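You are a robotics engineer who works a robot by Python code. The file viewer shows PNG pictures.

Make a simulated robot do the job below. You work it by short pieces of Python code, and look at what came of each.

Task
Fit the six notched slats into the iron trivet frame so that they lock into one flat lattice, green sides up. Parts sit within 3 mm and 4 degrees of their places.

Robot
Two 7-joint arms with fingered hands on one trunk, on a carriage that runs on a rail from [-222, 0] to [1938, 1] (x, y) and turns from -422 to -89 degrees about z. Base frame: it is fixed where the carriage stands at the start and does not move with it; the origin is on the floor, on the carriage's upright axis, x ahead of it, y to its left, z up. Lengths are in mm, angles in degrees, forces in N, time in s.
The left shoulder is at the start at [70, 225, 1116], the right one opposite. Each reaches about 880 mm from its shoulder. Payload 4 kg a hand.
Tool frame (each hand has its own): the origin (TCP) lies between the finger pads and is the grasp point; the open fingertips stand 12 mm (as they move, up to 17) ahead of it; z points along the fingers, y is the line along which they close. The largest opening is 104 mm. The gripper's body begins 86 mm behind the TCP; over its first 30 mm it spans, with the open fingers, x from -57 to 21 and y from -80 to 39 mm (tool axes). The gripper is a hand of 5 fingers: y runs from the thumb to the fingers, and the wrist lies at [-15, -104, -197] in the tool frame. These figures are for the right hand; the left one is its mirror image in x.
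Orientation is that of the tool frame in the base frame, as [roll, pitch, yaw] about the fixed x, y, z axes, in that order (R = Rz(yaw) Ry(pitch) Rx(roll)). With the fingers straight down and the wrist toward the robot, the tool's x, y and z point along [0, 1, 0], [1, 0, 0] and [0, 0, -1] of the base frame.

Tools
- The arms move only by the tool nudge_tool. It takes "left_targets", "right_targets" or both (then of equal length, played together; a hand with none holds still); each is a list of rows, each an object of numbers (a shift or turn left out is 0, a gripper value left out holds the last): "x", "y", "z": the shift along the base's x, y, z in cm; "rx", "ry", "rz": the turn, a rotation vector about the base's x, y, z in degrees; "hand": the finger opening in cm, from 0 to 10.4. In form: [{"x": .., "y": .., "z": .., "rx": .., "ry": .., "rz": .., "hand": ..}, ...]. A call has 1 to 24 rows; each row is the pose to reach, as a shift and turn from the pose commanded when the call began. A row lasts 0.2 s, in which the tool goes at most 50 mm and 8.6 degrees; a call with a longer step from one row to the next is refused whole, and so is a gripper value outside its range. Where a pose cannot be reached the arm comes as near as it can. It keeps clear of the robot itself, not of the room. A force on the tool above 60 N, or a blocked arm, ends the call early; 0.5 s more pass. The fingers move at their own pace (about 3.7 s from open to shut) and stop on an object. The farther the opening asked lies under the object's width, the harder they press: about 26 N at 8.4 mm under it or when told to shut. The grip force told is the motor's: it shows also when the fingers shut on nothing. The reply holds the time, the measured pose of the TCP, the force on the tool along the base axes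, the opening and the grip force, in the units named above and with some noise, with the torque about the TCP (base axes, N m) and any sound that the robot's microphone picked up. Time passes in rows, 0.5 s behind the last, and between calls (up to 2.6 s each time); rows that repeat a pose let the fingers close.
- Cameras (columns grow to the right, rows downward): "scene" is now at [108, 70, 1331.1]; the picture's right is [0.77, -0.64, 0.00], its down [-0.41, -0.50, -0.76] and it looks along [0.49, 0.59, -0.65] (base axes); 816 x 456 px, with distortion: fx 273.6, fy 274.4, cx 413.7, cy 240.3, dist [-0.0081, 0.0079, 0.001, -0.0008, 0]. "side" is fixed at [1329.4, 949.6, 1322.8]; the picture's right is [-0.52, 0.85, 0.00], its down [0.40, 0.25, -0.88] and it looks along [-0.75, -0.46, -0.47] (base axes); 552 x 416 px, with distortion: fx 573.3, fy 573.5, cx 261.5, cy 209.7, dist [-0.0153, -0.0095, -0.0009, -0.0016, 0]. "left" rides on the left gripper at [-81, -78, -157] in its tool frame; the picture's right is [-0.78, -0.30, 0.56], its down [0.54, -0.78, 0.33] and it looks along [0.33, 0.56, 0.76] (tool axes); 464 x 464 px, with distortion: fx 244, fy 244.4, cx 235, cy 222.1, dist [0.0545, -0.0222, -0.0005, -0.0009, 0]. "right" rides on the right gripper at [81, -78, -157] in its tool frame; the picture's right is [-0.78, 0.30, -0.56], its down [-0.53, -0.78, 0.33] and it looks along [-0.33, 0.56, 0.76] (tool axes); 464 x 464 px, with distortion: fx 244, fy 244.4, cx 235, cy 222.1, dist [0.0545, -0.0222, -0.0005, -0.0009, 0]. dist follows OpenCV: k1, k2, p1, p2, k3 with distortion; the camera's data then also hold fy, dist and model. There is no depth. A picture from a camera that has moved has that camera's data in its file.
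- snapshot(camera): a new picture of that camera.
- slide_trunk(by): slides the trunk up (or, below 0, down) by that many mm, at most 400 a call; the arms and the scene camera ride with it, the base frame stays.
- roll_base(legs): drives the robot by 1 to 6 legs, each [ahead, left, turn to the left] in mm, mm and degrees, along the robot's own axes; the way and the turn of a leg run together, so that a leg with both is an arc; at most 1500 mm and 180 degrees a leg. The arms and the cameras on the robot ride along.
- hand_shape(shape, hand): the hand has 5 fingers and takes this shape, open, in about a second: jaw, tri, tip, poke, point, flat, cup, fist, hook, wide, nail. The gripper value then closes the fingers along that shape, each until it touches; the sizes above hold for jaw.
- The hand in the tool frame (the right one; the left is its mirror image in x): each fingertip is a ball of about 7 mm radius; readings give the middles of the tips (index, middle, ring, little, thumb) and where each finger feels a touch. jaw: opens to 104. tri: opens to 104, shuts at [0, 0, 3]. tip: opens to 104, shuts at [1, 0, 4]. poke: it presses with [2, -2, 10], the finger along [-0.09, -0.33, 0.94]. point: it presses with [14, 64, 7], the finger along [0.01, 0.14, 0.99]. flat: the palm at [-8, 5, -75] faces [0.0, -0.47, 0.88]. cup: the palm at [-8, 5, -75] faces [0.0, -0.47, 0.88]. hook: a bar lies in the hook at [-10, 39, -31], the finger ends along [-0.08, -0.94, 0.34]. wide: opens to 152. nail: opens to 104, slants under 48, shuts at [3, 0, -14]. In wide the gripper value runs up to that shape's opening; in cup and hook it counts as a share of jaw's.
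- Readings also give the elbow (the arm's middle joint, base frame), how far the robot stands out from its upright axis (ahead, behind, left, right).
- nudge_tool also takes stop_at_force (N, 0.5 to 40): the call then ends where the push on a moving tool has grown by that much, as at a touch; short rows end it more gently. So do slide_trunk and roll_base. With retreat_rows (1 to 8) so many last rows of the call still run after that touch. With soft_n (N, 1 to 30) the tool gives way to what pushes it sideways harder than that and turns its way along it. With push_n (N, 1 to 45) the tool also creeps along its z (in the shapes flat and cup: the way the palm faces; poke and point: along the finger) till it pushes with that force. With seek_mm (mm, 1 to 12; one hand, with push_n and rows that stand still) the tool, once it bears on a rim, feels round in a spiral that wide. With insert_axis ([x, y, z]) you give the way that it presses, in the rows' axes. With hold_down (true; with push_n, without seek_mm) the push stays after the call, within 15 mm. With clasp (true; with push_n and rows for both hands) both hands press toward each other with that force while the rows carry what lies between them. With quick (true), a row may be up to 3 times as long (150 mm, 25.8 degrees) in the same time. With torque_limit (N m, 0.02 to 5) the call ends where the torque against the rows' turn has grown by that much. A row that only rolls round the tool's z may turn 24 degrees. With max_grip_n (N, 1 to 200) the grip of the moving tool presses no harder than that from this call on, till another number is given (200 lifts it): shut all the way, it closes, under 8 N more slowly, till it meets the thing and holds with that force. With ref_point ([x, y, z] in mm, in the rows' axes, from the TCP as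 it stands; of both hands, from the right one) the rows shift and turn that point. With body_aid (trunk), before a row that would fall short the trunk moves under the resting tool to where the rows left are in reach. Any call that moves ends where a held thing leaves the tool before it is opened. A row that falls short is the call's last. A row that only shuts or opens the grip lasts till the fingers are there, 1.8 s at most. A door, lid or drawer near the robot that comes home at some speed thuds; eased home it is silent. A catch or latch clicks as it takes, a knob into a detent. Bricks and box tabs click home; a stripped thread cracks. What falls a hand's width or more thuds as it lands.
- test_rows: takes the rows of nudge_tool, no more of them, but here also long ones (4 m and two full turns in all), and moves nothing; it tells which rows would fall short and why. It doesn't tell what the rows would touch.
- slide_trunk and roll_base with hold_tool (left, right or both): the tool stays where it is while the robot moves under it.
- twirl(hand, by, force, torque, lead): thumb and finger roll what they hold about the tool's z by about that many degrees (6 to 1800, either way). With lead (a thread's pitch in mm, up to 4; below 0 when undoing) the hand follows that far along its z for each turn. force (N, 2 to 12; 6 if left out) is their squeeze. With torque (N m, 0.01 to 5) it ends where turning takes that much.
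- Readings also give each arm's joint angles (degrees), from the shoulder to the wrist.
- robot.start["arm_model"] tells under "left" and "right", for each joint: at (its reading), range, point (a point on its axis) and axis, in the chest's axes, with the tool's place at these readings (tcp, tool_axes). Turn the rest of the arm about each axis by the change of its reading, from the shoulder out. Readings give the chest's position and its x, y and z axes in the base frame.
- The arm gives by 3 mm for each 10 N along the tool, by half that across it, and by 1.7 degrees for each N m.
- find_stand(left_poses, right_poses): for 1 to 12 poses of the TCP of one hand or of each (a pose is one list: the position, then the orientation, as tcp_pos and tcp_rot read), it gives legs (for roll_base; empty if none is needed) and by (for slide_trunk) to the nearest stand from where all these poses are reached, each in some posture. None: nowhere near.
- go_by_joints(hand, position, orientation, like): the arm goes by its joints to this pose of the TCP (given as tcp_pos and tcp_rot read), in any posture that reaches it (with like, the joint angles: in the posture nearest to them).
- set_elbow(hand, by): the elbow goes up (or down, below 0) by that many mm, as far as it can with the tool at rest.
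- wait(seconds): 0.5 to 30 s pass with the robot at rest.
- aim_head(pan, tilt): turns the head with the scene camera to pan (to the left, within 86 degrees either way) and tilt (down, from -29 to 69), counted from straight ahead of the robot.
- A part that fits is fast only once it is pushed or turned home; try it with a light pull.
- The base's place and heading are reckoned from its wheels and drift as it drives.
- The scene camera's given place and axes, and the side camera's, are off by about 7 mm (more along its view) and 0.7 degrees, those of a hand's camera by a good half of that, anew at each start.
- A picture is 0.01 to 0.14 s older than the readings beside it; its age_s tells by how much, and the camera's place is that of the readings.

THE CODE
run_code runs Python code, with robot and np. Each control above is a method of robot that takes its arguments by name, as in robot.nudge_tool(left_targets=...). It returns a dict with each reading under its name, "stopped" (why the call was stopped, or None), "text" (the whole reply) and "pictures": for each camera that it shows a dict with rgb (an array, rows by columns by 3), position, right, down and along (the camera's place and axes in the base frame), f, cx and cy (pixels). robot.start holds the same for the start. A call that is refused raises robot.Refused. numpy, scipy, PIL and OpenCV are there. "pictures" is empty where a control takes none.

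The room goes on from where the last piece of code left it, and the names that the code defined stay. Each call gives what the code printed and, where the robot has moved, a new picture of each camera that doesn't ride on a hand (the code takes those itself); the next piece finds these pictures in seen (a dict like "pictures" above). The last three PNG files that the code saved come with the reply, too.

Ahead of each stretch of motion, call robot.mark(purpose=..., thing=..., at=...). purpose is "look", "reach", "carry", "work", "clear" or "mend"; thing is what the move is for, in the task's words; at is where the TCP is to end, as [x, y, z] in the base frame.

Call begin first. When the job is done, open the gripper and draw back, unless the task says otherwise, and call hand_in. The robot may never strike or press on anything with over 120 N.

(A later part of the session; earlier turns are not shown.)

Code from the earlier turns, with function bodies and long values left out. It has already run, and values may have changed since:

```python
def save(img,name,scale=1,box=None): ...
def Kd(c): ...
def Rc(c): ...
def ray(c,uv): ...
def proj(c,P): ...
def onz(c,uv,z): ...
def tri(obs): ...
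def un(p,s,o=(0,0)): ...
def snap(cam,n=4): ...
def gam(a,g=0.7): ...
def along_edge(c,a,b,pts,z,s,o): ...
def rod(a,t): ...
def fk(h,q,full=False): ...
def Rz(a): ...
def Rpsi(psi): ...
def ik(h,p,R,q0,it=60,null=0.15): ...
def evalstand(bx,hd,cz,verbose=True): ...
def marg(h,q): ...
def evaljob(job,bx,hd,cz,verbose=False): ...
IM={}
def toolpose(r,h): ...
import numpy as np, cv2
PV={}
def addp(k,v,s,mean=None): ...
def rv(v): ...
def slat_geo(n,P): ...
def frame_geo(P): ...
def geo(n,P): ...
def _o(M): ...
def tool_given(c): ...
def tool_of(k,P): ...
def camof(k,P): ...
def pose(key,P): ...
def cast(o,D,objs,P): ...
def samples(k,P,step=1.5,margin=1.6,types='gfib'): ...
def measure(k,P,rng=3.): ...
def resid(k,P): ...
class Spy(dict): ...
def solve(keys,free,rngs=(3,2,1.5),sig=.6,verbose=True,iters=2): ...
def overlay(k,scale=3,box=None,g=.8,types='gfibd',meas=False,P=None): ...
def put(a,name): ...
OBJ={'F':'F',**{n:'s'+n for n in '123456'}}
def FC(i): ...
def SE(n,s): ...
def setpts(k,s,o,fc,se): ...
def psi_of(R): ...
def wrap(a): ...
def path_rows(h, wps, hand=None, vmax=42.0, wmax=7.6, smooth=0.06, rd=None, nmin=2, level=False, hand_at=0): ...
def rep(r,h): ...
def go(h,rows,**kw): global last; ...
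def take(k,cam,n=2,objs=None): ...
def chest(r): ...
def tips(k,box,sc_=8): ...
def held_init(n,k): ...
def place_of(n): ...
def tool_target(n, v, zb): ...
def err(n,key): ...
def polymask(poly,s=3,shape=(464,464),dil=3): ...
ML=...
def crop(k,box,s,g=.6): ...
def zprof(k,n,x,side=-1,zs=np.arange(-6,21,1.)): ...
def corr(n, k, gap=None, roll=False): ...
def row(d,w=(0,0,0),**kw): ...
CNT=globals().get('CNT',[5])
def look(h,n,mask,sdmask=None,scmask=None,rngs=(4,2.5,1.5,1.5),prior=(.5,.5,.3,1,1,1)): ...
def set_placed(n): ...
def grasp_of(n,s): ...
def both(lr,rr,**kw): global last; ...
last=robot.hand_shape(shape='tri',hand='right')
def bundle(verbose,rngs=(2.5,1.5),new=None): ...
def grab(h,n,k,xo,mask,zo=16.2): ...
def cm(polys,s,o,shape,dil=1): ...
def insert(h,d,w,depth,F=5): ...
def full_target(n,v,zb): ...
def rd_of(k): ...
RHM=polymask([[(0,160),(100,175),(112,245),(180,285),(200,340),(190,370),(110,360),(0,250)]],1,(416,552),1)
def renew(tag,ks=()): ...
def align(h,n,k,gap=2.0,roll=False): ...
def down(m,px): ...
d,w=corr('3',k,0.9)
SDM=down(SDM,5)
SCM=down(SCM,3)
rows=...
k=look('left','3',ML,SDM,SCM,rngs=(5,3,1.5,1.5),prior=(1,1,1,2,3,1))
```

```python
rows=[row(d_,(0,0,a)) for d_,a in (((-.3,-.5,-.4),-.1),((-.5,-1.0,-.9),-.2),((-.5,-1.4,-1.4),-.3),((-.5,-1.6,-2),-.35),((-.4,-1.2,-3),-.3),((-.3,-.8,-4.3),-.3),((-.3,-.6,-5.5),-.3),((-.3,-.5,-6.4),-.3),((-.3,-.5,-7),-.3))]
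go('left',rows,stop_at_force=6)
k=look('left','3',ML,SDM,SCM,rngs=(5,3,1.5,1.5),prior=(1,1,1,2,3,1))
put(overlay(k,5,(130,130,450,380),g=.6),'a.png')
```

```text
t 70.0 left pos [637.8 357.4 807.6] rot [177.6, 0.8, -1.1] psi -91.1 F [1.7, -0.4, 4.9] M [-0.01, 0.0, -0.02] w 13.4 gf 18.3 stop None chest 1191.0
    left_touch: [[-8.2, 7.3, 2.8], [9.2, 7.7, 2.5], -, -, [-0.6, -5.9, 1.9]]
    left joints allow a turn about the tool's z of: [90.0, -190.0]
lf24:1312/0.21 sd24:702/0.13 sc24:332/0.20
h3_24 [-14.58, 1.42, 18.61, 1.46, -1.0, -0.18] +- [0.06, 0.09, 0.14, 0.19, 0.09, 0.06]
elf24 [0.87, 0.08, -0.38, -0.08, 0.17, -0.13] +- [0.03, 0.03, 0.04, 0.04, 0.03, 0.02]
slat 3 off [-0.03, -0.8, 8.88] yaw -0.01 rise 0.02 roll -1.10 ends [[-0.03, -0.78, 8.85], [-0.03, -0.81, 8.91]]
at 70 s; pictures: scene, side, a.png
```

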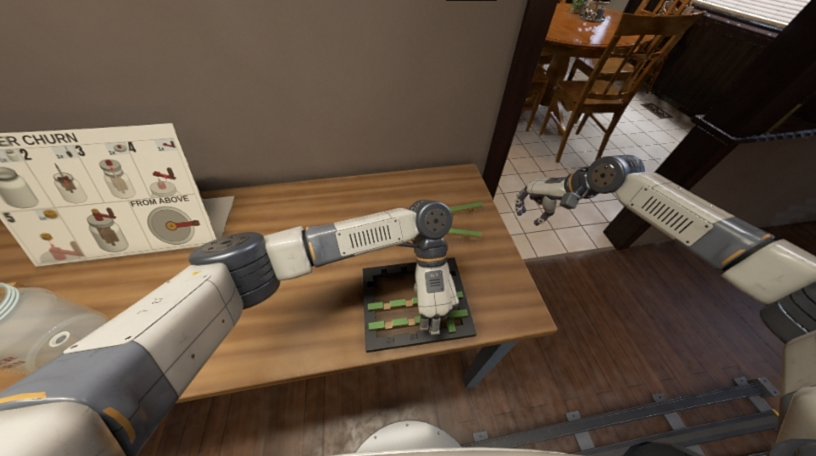

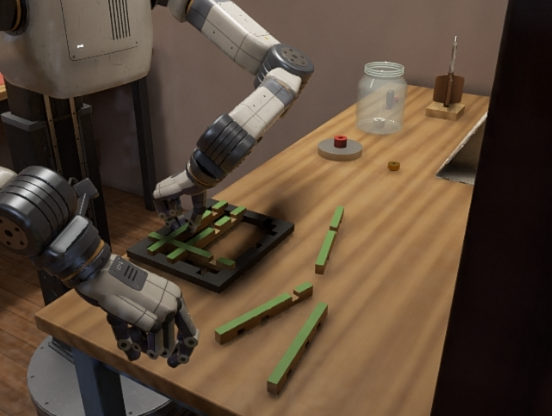

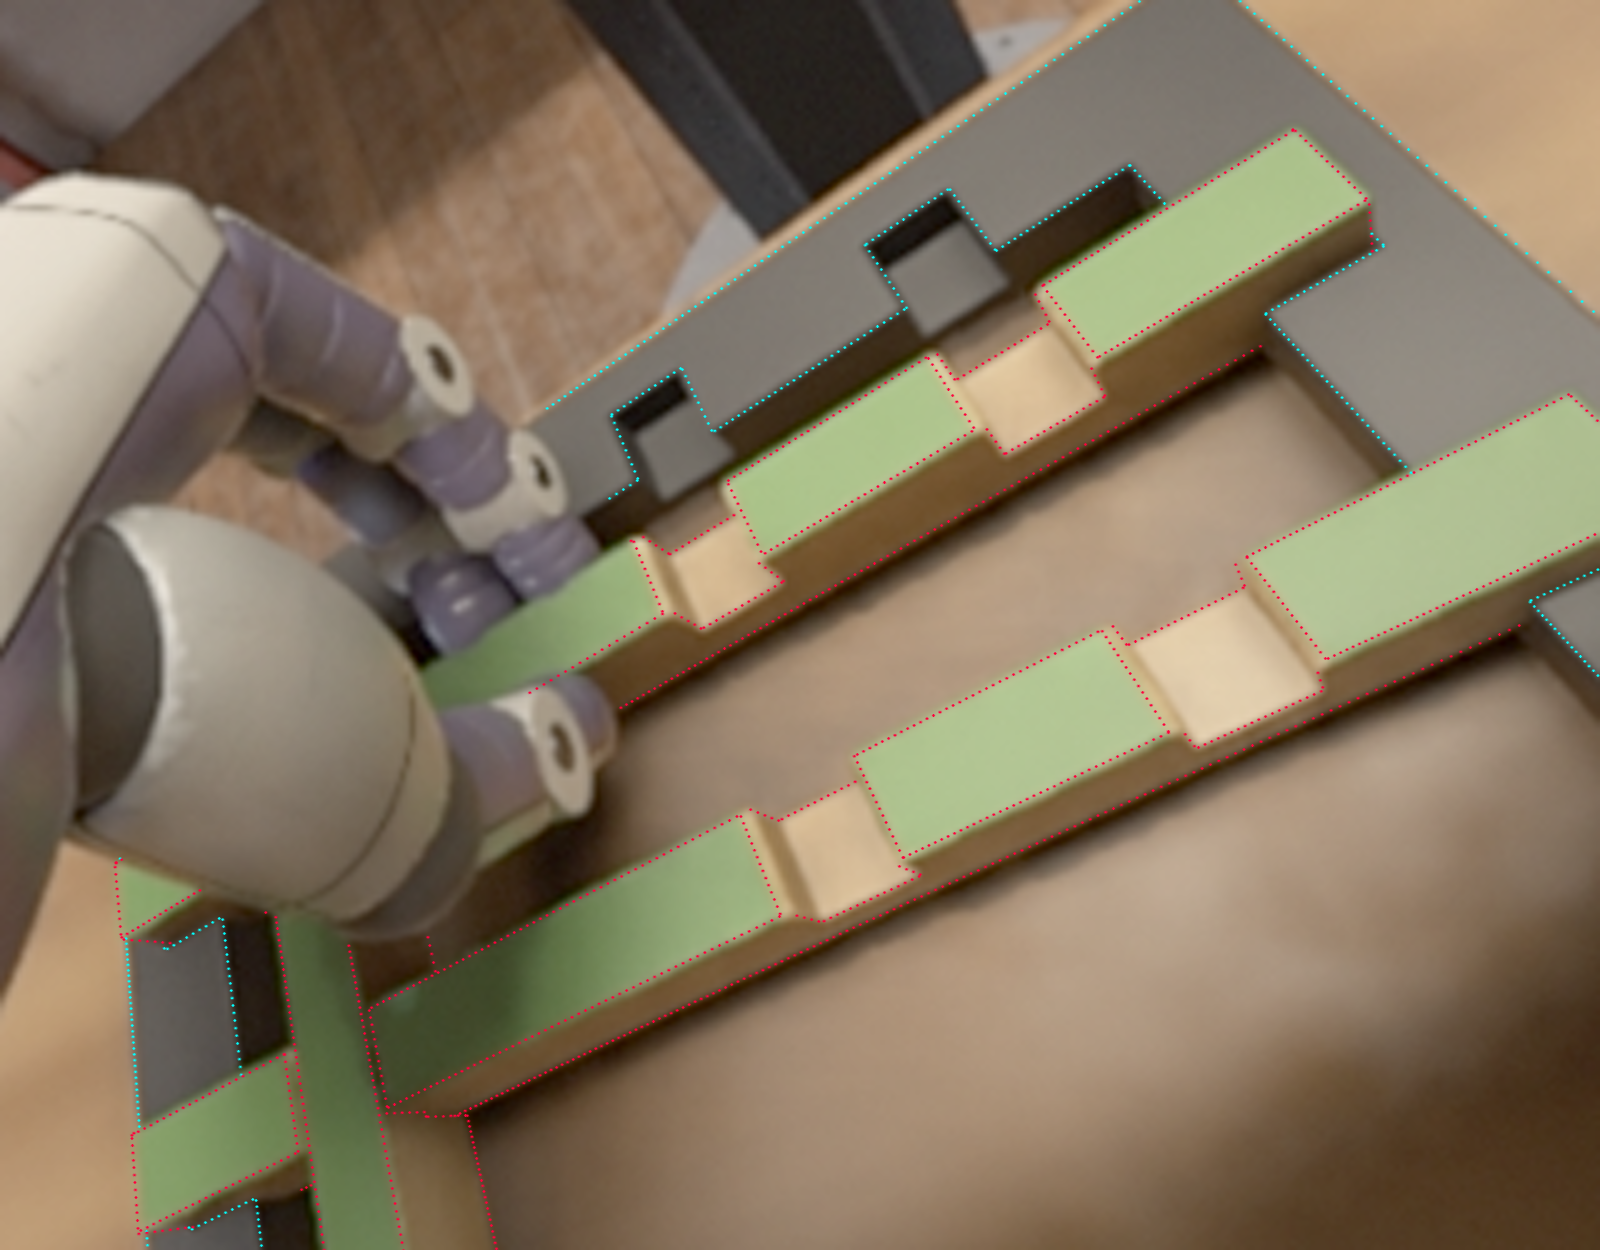

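```python
src=open('vis.py').read().replace("(-w/2-.3,w/2+.3)","(-w/2-.05,w/2+.05)");open('vis.py','w').write(src);exec(src)
p,R=toolpose(last,'left')
robot.mark(purpose="clear",thing="long slat with two top notches",at=[p[0],p[1],845])
go('left',[dict(hand=1.95),row((0,0,5)),row((0,0,18)),row((0,0,38))])
set_placed('3');renew('c')
g4=grasp_of('4',21)
robot.mark(purpose="reach",thing="short slat with one top notch",at=[g4[0],g4[1],797])
rows=path_rows('left',[(p[0]+8,p[1]+22,858,-80),(g4[0],g4[1]-2,848,70.5),(g4[0],g4[1],808,PV['s4'][2]-90)],hand=34,wmax=8.3,smooth=.025,level=True)
tx=robot.test_rows(left_targets=rows)['text'];print(len(rows),tx)
print(np.array([[r_['x']*10,r_['y']*10,r_['z']*10,r_['rz']] for r_ in rows[-5:]]).T)
if tx.startswith('every row') and not last['stopped']:
    go('left',rows)
    CNT[0]=25;take('lf25','left');take('sc25','scene',3);take('sd25','side',3)
    solve(['lf25'],['elf25'],rngs=(5,3,1.5));print(held_init('4','lf25').round(2).tolist())
    put(overlay('lf25',2),'a.png')
```

```text
t 72.6 left pos [637.4 356.7 845.2] rot [177.6, 0.8, -1.1] psi -91.1 F [0.3, 0.5, -0.3] M [0.01, -0.02, 0.02] w 19.9 gf 0.1 stop None chest 1190.9
    left joints allow a turn about the tool's z of: [100.0, -180.0]
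22 every row is in reach
left fingertips at the last pose, as now bent (base frame): [[741.0, 618.0, 803.0], [724.0, 622.0, 804.0], [702.0, 606.0, 867.0], [691.0, 608.0, 871.0], [722.0, 588.0, 804.0]]
[[ 80.   84.5  88.9  90.9  91.1]
 [215.1 227.1 239.2 245.7 246.9]
 [  4.1   3.6   0.5 -22.5 -37.2]
 [141.4 149.5 157.7 161.9 162.6]]
t 77.5 left pos [728.3 603.  807. ] rot [179.9, -0.1, 161.8] psi 71.8 F [-0.3, -0.1, -1.1] M [0.0, -0.02, -0.03] w 32.6 gf 0.0 stop None chest 1190.4
    left joints allow a turn about the tool's z of: [90.0, -40.0]
lf25:671/0.09
elf25 [0.12, -0.68, 0.35, -0.01, 0.03, 0.01] +- [0.06, 0.06, 0.09, 0.04, 0.04, 0.03]
[-21.3, -0.22, 25.57, 0.0, 0.0, -0.22]
at 77 s; pictures: scene, side, a.png
```

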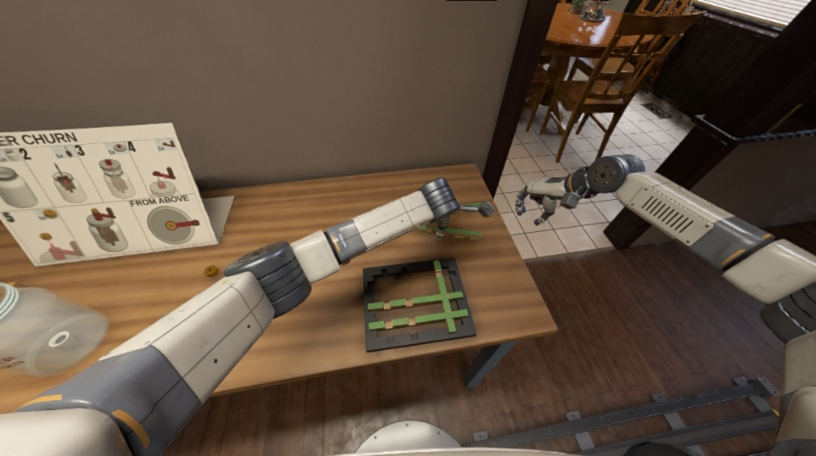

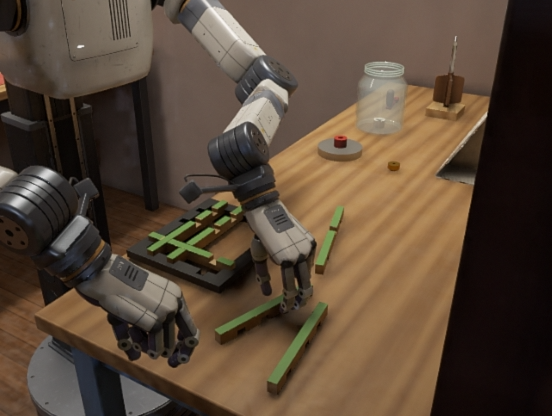

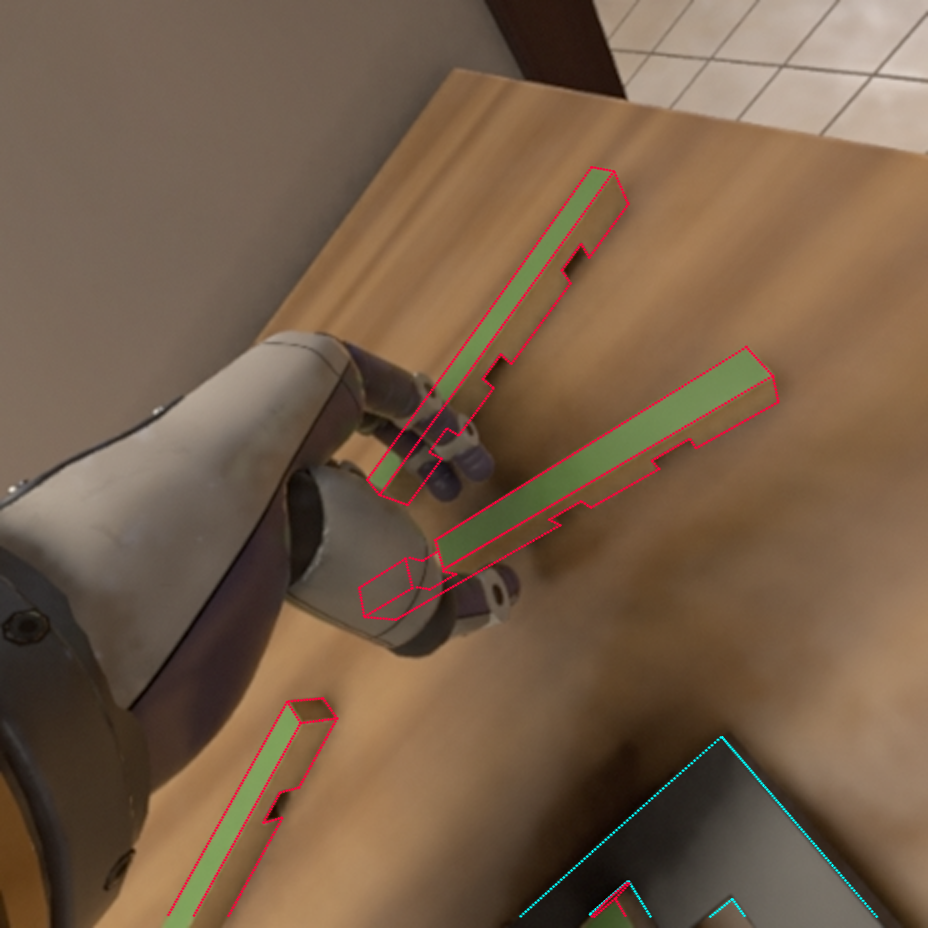

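```python
IM['sd25']['mask']=RHM|polymask([[(178,175),(270,140),(318,245),(315,310),(278,315),(252,290),(240,205),(180,205)]],1,(416,552),1)
IM['sc25']['mask']=polymask([[(290,245),(430,178),(495,200),(492,218),(452,215),(447,238),(420,222),(310,285)]],1,(456,816),1)
k,v=grab('left','4','lf25',-21,ML,zo=15.7)
def carry(h,n,k,v,thing,zc=862):
    T,Rt=full_target(n,v,35);rd=rd_of(k);p=rd[h+'_tcp_pos'];ps=psi_of(toolpose(rd,h)[1]);u=(T[:2]-p[:2]);u=4*u/np.linalg.norm(u);sg=np.sign(wrap(T[3]-ps))*min(2,abs(wrap(T[3]-ps))/20)
    rows=path_rows(h,[(p[0]+u[0],p[1]+u[1],zc,ps+sg),(T[0]-u[0],T[1]-u[1],zc,T[3]-sg),T],vmax=30,wmax=7.4,smooth=.04,Rend=Rt,rd=rd)
    tx=robot.test_rows(**{h+'_targets':rows})['text'];print(T,len(rows),tx.splitlines()[0])
    if not tx.startswith('every row'): return False
    robot.mark(purpose="carry",thing=thing,at=[T[0],T[1],806]);go(h,rows);print(last[h+'_joint angles'],last[h+'_elbow']);return True
if last['left_grip_force']>12 and 'left_touch' in last and carry('left','4',k,v,"short slat with one top notch"):
    k=look('left','4',ML,RHM,np.zeros((456,816),bool),rngs=(7,5,3,1.5),prior=(1,1,1,3,2,2))
    put(overlay(k,3),'a.png')
    i=CNT[0];put(np.vstack([overlay('sc%d'%i,8,(320,245,500,360),types='gfi'),overlay('sd%d'%i,8,(120,175,300,300),types='gfi')]),'b.png')
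```

```text
t 79.5 left pos [728.  603.6 796.6] rot [179.9, -0.1, 161.7] psi 71.7 F [-0.3, 0.3, -0.1] M [0.01, 0.0, 0.0] w 9.0 gf 18.0 stop None chest 1190.3
    left_touch: [[-8.9, 5.4, 4.0], [9.1, 6.6, 2.6], -, -, [0.0, -6.9, 2.8]]
    left joints allow a turn about the tool's z of: [80.0, -40.0]
lf26:573/0.09
s4g [748.47, 595.96, 160.19] +- [0.29, 0.1, 0.09]
elf26 [0.98, -0.93, 1.08, 0.03, 0.0, 0.12] +- [0.26, 0.07, 0.13, 0.11, 0.07, 0.07]
in hand [-21.66, 0.53, 16.94, 0.0, 0.0, -1.6]
[555.8 432.9 832.3   0.2] 14 every row is in reach
t 82.8 left pos [554.8 434.7 832.7] rot [-179.9, 0.4, 89.9] psi -0.1 F [-0.2, -0.7, -0.1] M [-0.03, 0.02, -0.01] w 9.0 gf 17.8 stop None chest 1191.2
    left_touch: [[-8.6, 6.4, 4.1], [10.3, 6.1, 3.5], -, -, [-0.3, -6.8, 2.6]]
    left joints allow a turn about the tool's z of: [170.0, -100.0]
[54.0, 40.3, -74.9, 110.9, 74.0, -55.7, -20.2] [147.3, 343.1, 1033.6]
lf27:1383/0.18 sd27:636/0.14 sc27:583/0.29
h4_27 [-20.73, 0.19, 15.58, 1.51, -0.71, 0.7] +- [0.1, 0.09, 0.14, 0.2, 0.13, 0.08]
elf27 [0.03, -0.18, 0.41, -0.08, 0.09, 0.05] +- [0.05, 0.03, 0.05, 0.03, 0.03, 0.02]
slat 4 off [-2.05, 1.4, 36.91] yaw 1.95 rise 0.27 roll 1.73 ends [[1.0, 1.45, 36.49], [-5.1, 1.35, 37.34]]
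at 83 s; pictures: scene, side, a.png, b.png
```

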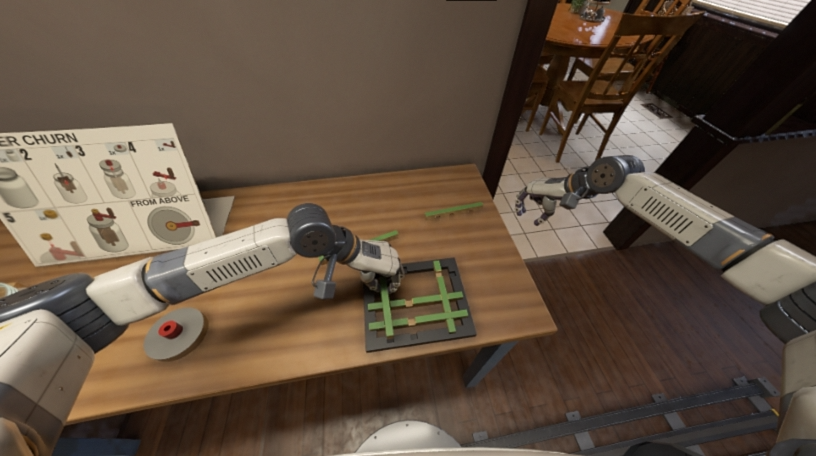

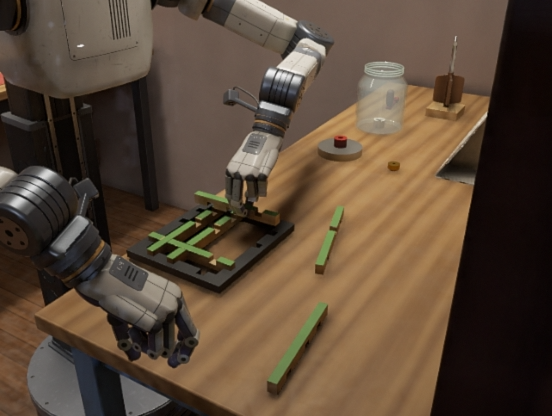

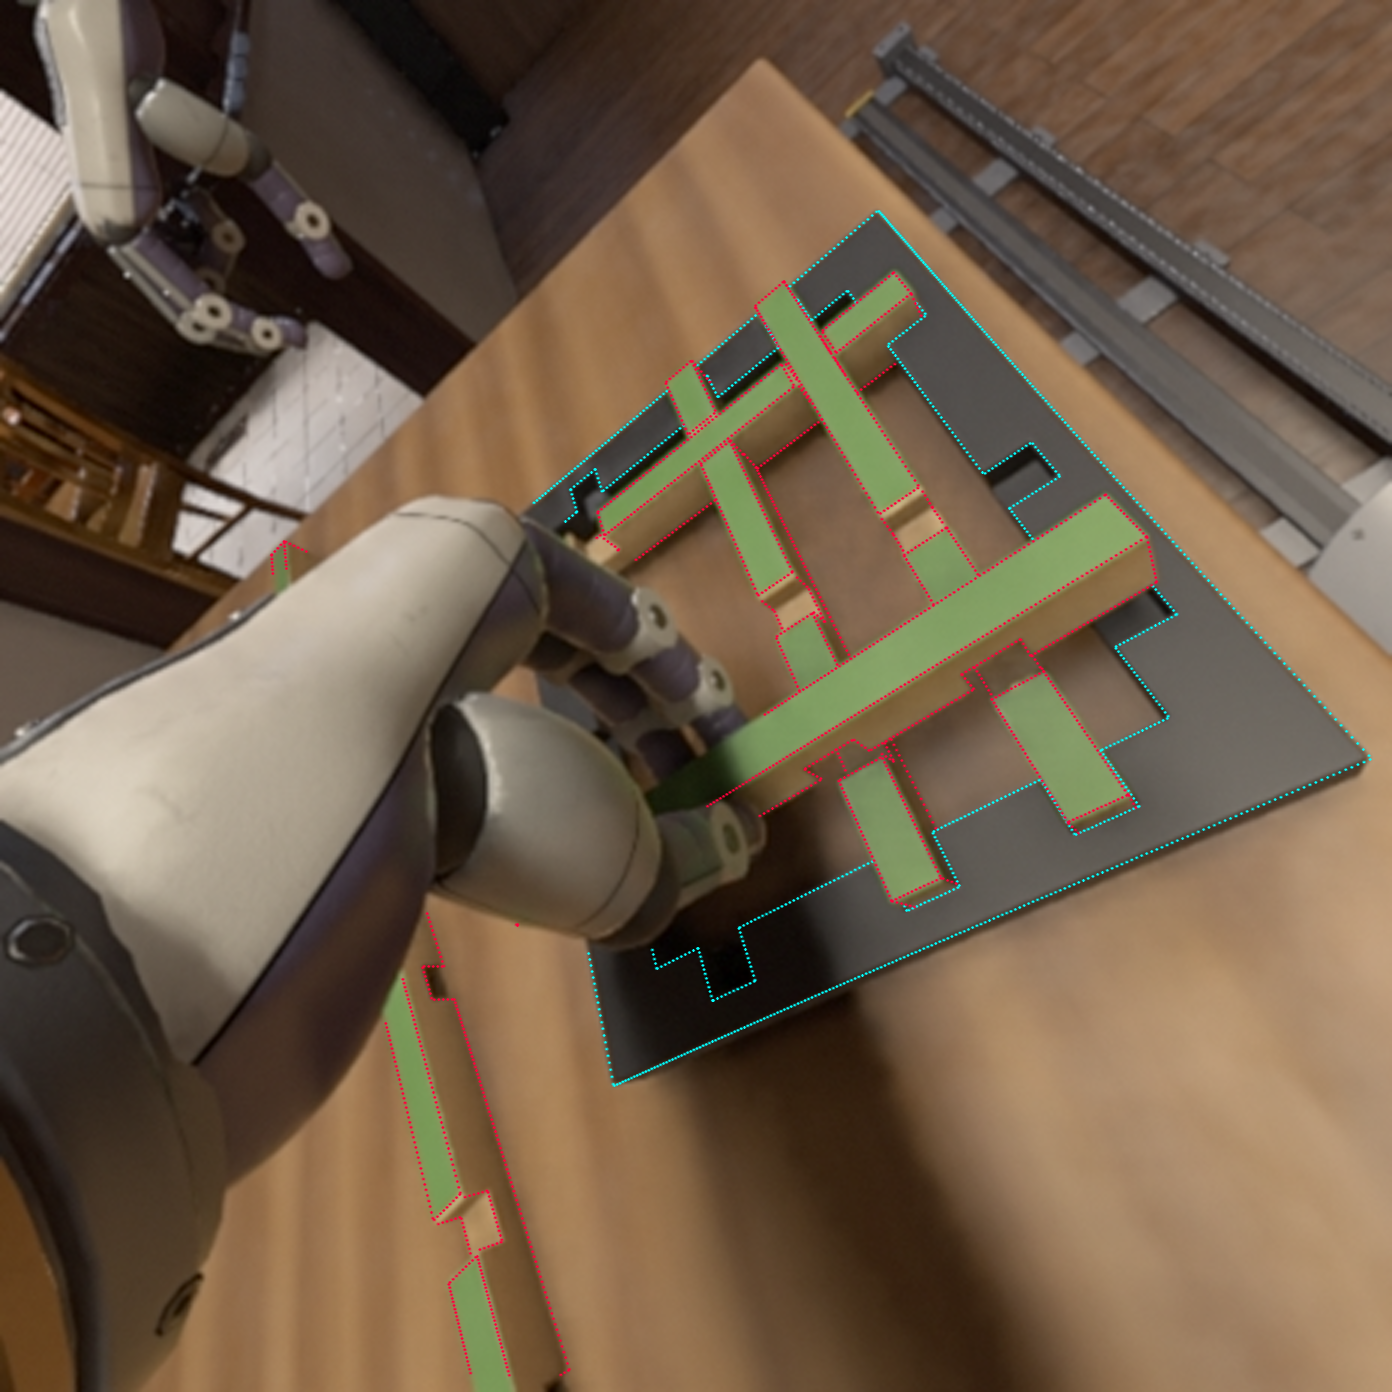

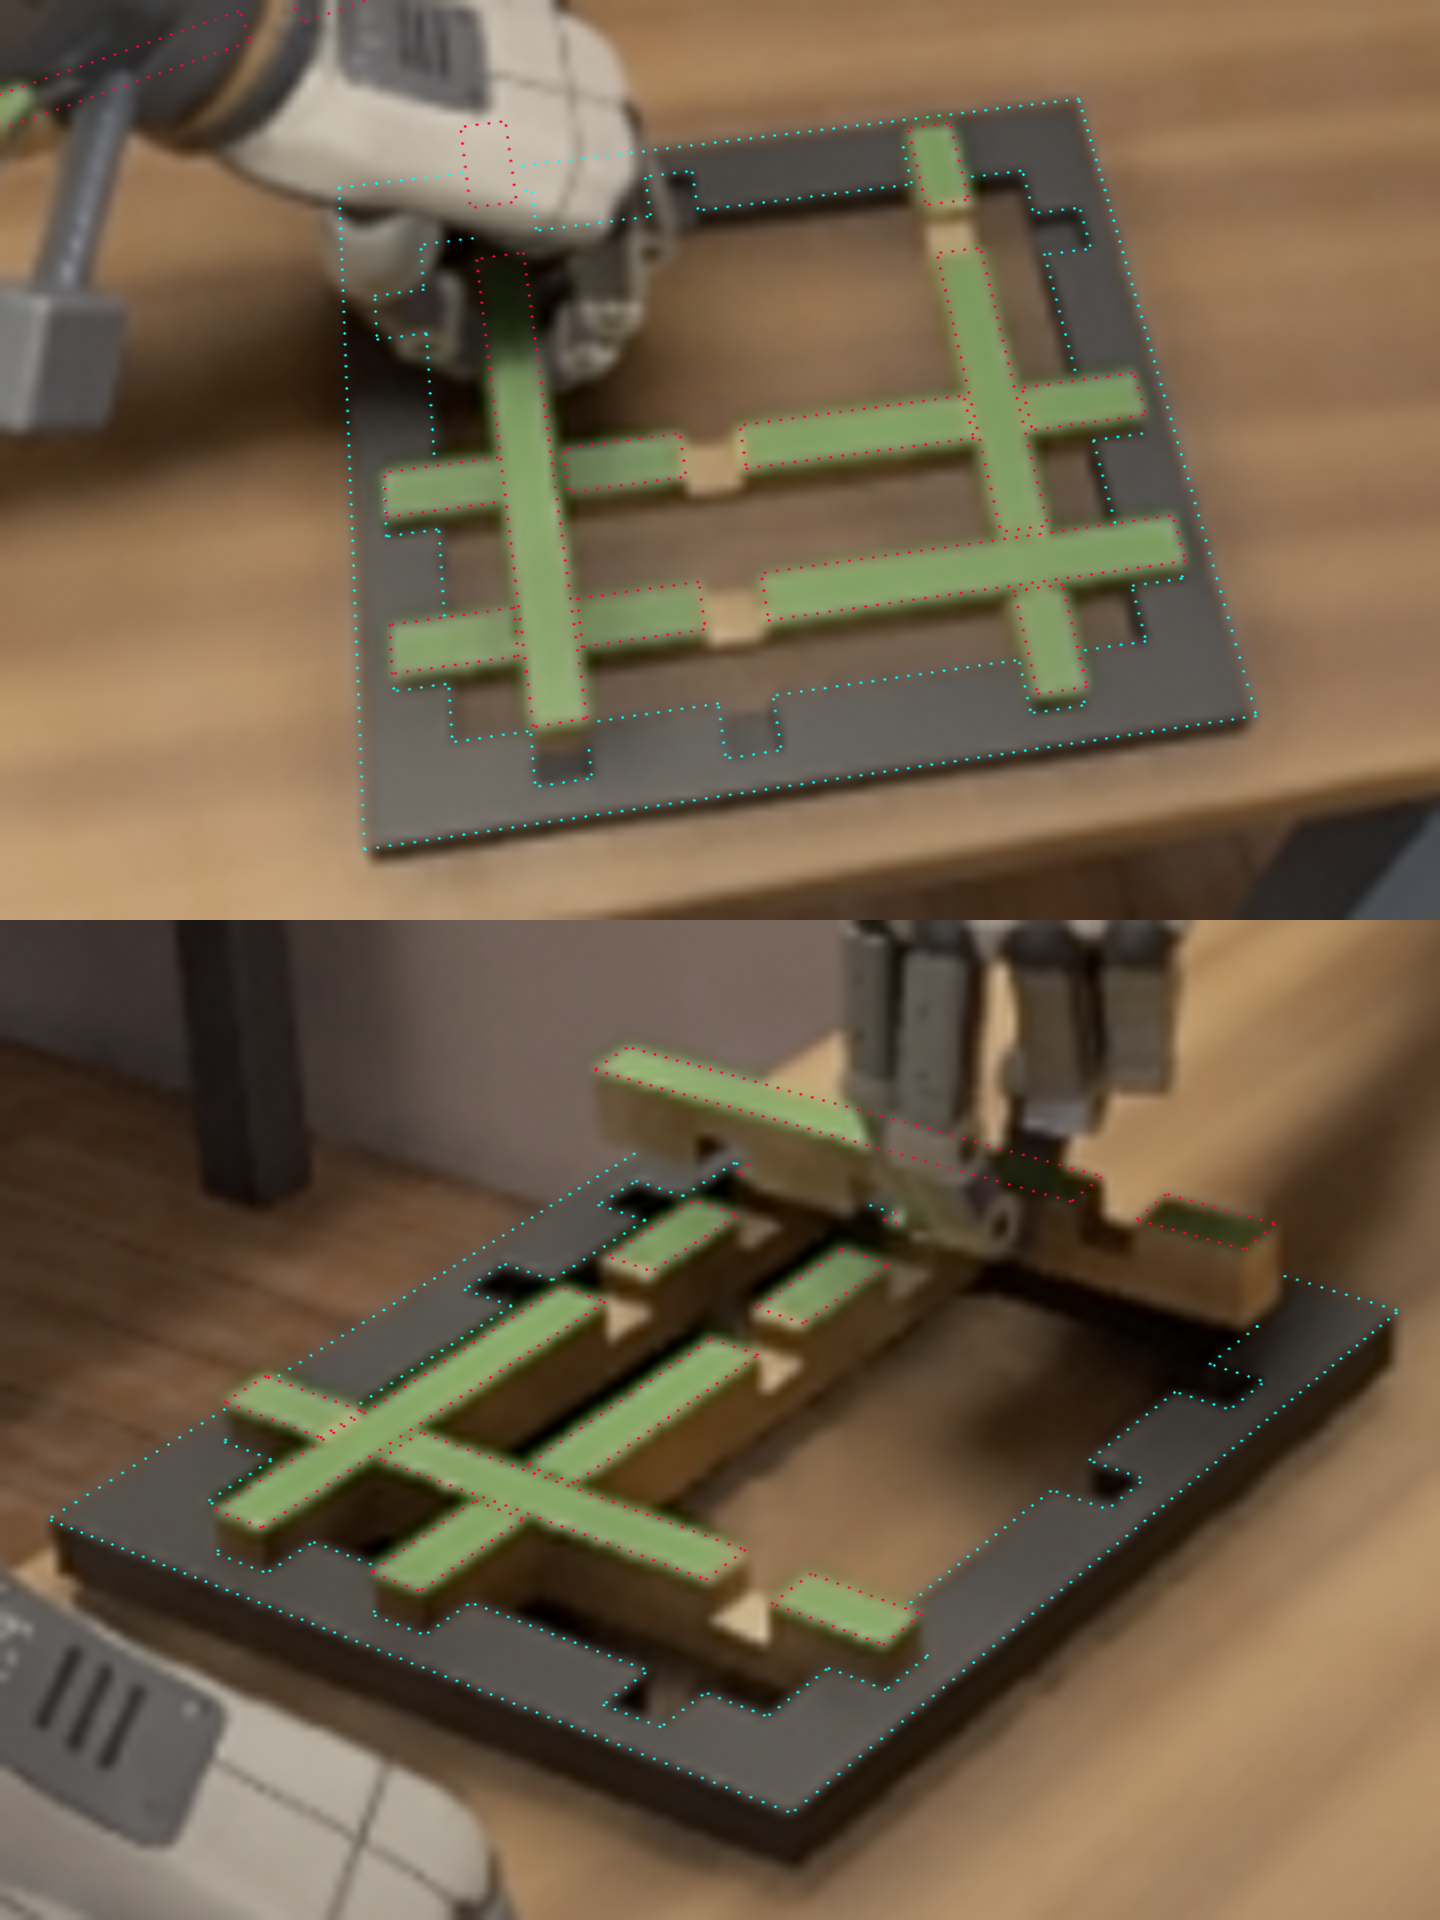

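```python
SCM=cm([[(-400,300),(-400,-250),(100,-250),(630,30),(690,240),(640,370),(555,395),(530,250),(480,255),(490,390),(400,360),(325,280),(130,160),(130,430),(-60,430)]],8,(320,245),(456,816))
SDM=RHM|cm([[(840,-100),(1190,-100),(1180,175),(1100,210),(1065,235),(1015,235),(1020,335),(930,330),(860,290),(860,200),(840,180)]],8,(120,175),(416,552))
IM['sc27']['mask']=SCM;IM['sd27']['mask']=SDM
def frame_check(ks):
    F0=PV['F'].copy()
    for kk in ks:
        old=IM[kk].get('skip','');IM[kk]['skip']='123456';solve([kk],['F'],rngs=(1.5,1.5),verbose=False);print(kk,(PV['F']-F0).round(2).tolist());PV['F']=F0.copy();IM[kk]['skip']=old
frame_check(['sd0','sd7','sd14','sd19','sd24','sd27'])
def local(ks,n):
    fr=[OBJ[m] for m in '123456' if isinstance(OBJ[m],str) and OBJ[m][0]=='p']
    solve(ks,fr+([OBJ[n][0]] if n else [])+['e'+x for x in ks],rngs=(2,1.5,1.5),verbose=[OBJ[n][0]] if n else ['-'])
    for m in '123456':
        if OBJ[m] in fr or m==n: err(m,OBJ[m])
local(['lf27','sd27','sc27','sd25','sc25'],'4')
```

```text
sd0 [-0.06, 0.03, 0.01]
sd7 [-0.05, 0.01, -0.0]
sd14 [0.03, 0.05, -0.02]
sd19 [-0.1, -0.16, 0.06]
sd24 [-0.13, -0.08, 0.03]
sd27 [-0.2, 0.12, -0.03]
lf27:1382/0.13 sd27:621/0.13 sc27:553/0.31 sd25:602/0.17 sc25:505/0.27
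h4_27 [-20.69, 0.11, 15.39, 1.46, -0.61, 0.64] +- [0.1, 0.1, 0.15, 0.2, 0.14, 0.08]
slat 2 off [0.21, -0.12, 8.85] yaw 0.01 rise -0.03 roll -0.13 ends [[0.21, -0.15, 8.91], [0.21, -0.1, 8.8]]
slat 3 off [-0.14, -0.4, 8.8] yaw 0.01 rise -0.02 roll 0.03 ends [[-0.14, -0.42, 8.84], [-0.14, -0.39, 8.76]]
slat 4 off [-2.14, 1.19, 36.87] yaw 1.90 rise 0.33 roll 1.62 ends [[0.85, 1.24, 36.35], [-5.12, 1.13, 37.39]]
slat 6 off [-0.03, -0.09, 8.89] yaw -0.05 rise 0.04 roll 0.21 ends [[-0.11, -0.09, 8.82], [0.04, -0.09, 8.95]]
at 83 s; pictures: none, as the robot has not moved
```

```python
align('left','4',k,gap=1.8,roll=True)
SDM=down(SDM,7);SCM=down(SCM,3)
k=look('left','4',ML,SDM,SCM,rngs=(5,3,1.5,1.5))
put(overlay(k,6,(180,110,450,330),g=.6),'a.png')
```

```text
corr [2.37, -1.15, -16.5] [-0.34, -1.61, -1.91]
t 84.4 left pos [558.9 434.6 814.7] rot [178.4, 0.6, 88.0] psi -2.0 F [0.4, 0.1, -0.5] M [-0.02, 0.01, -0.03] w 9.0 gf 17.7 stop None chest 1190.5
    left_touch: [[-8.2, 7.0, 4.4], [10.6, 6.7, 4.0], -, -, [-0.5, -6.5, 3.0]]
    left joints allow a turn about the tool's z of: [170.0, -110.0]
lf28:1379/0.15 sd28:622/0.13 sc28:548/0.31
h4_28 [-20.7, 0.16, 15.4, 1.28, -0.51, 0.53] +- [0.1, 0.1, 0.14, 0.2, 0.15, 0.09]
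elf28 [-1.83, -0.78, 0.49, 0.1, 0.06, 0.01] +- [0.05, 0.02, 0.05, 0.02, 0.02, 0.02]
slat 4 off [0.38, 1.1, 19.19] yaw 0.03 rise -0.03 roll -0.21 ends [[0.43, 1.1, 19.24], [0.33, 1.1, 19.14]]
at 84 s; pictures: scene, side, a.png
```

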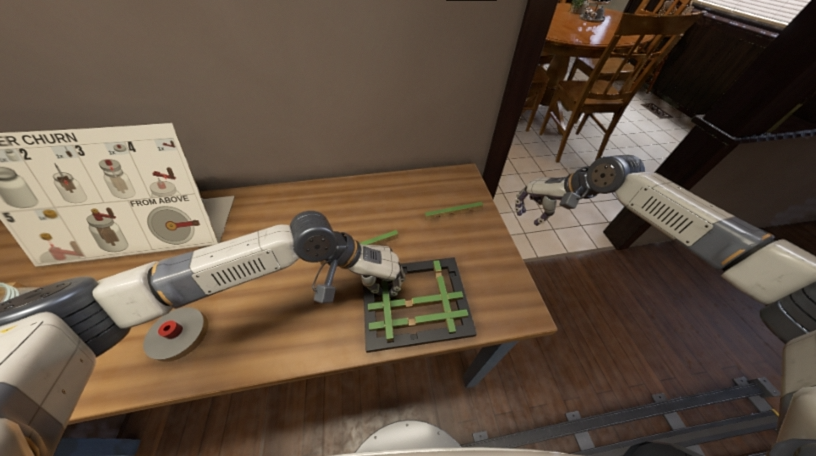

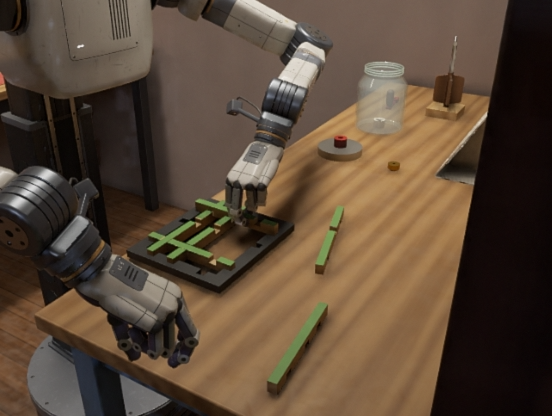

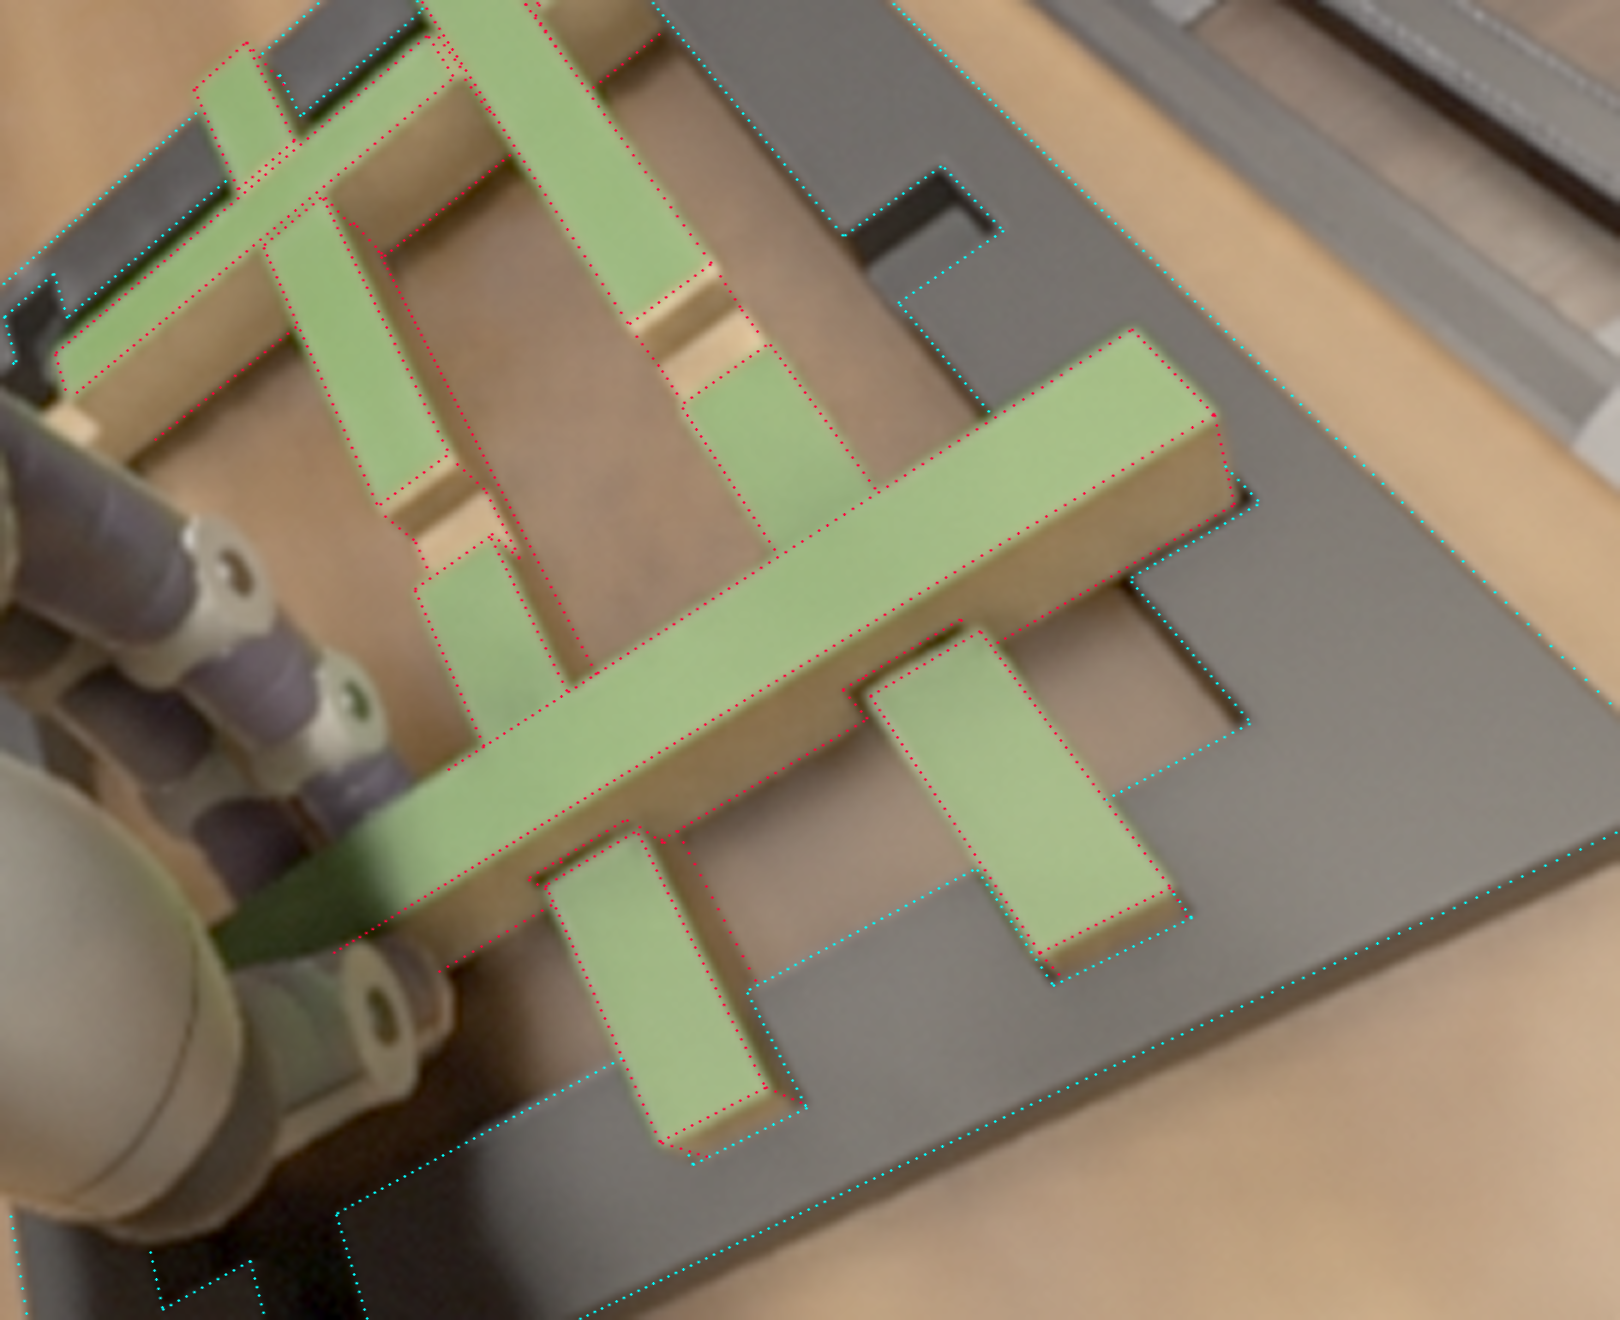

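```python
go('left',[row((-.25,-.9,0)),row((-.35,-1.25,0))])
k=look('left','4',ML,SDM,SCM,rngs=(3,1.5,1.5))
def finish(h,n,mask,aim=(0,0)):
    global SDM,SCM,k
    e,yaw,pit,rol=err(n,OBJ[n]);L=108 if n in '123' else 90;lat=1 if n in '123' else 0;e2=e[:2]-aim
    if abs(e2[lat])+L*abs(np.radians(yaw))<.5 and abs(e2[1-lat])<.5:
        insert(h,-e2,(0,0,-yaw*.7),e[2]-8.85+1.3)
        SDM=down(SDM,5);SCM=down(SCM,3)
        k=look(h,n,mask,SDM,SCM,rngs=(5,3,1.5,1.5),prior=(1,1,1,2,3,1))
    else: print('not in line yet')
finish('left','4',ML,(0,-.15))
put(overlay(k,6,(180,110,450,330),g=.6),'a.png')
```

```text
t 85.1 left pos [559.2 431.2 816.4] rot [178.4, 0.6, 88.1] psi -1.9 F [0.5, 0.9, 0.7] M [0.02, 0.01, -0.04] w 8.1 gf 17.7 stop None chest 1190.6
    left_touch: [[-9.0, 6.5, 4.2], [8.7, 7.0, 3.7], -, -, [1.0, -8.0, 2.8]]
    left joints allow a turn about the tool's z of: [170.0, -110.0]
lf29:1357/0.14 sd29:622/0.14 sc29:548/0.29
h4_29 [-20.84, -0.66, 15.55, 1.53, -0.83, -1.07] +- [0.1, 0.1, 0.14, 0.22, 0.15, 0.09]
elf29 [0.31, -1.59, -0.02, 0.03, 0.2, -0.09] +- [0.05, 0.02, 0.05, 0.02, 0.02, 0.02]
slat 4 off [-0.51, -0.65, 19.25] yaw -1.54 rise 0.30 roll -0.01 ends [[-2.93, -0.61, 18.78], [1.91, -0.68, 19.72]]
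slat 4 off [-0.51, -0.65, 19.25] yaw -1.54 rise 0.30 roll -0.01 ends [[-2.93, -0.61, 18.78], [1.91, -0.68, 19.72]]
not in line yet
at 85 s; pictures: scene, side, a.png
```

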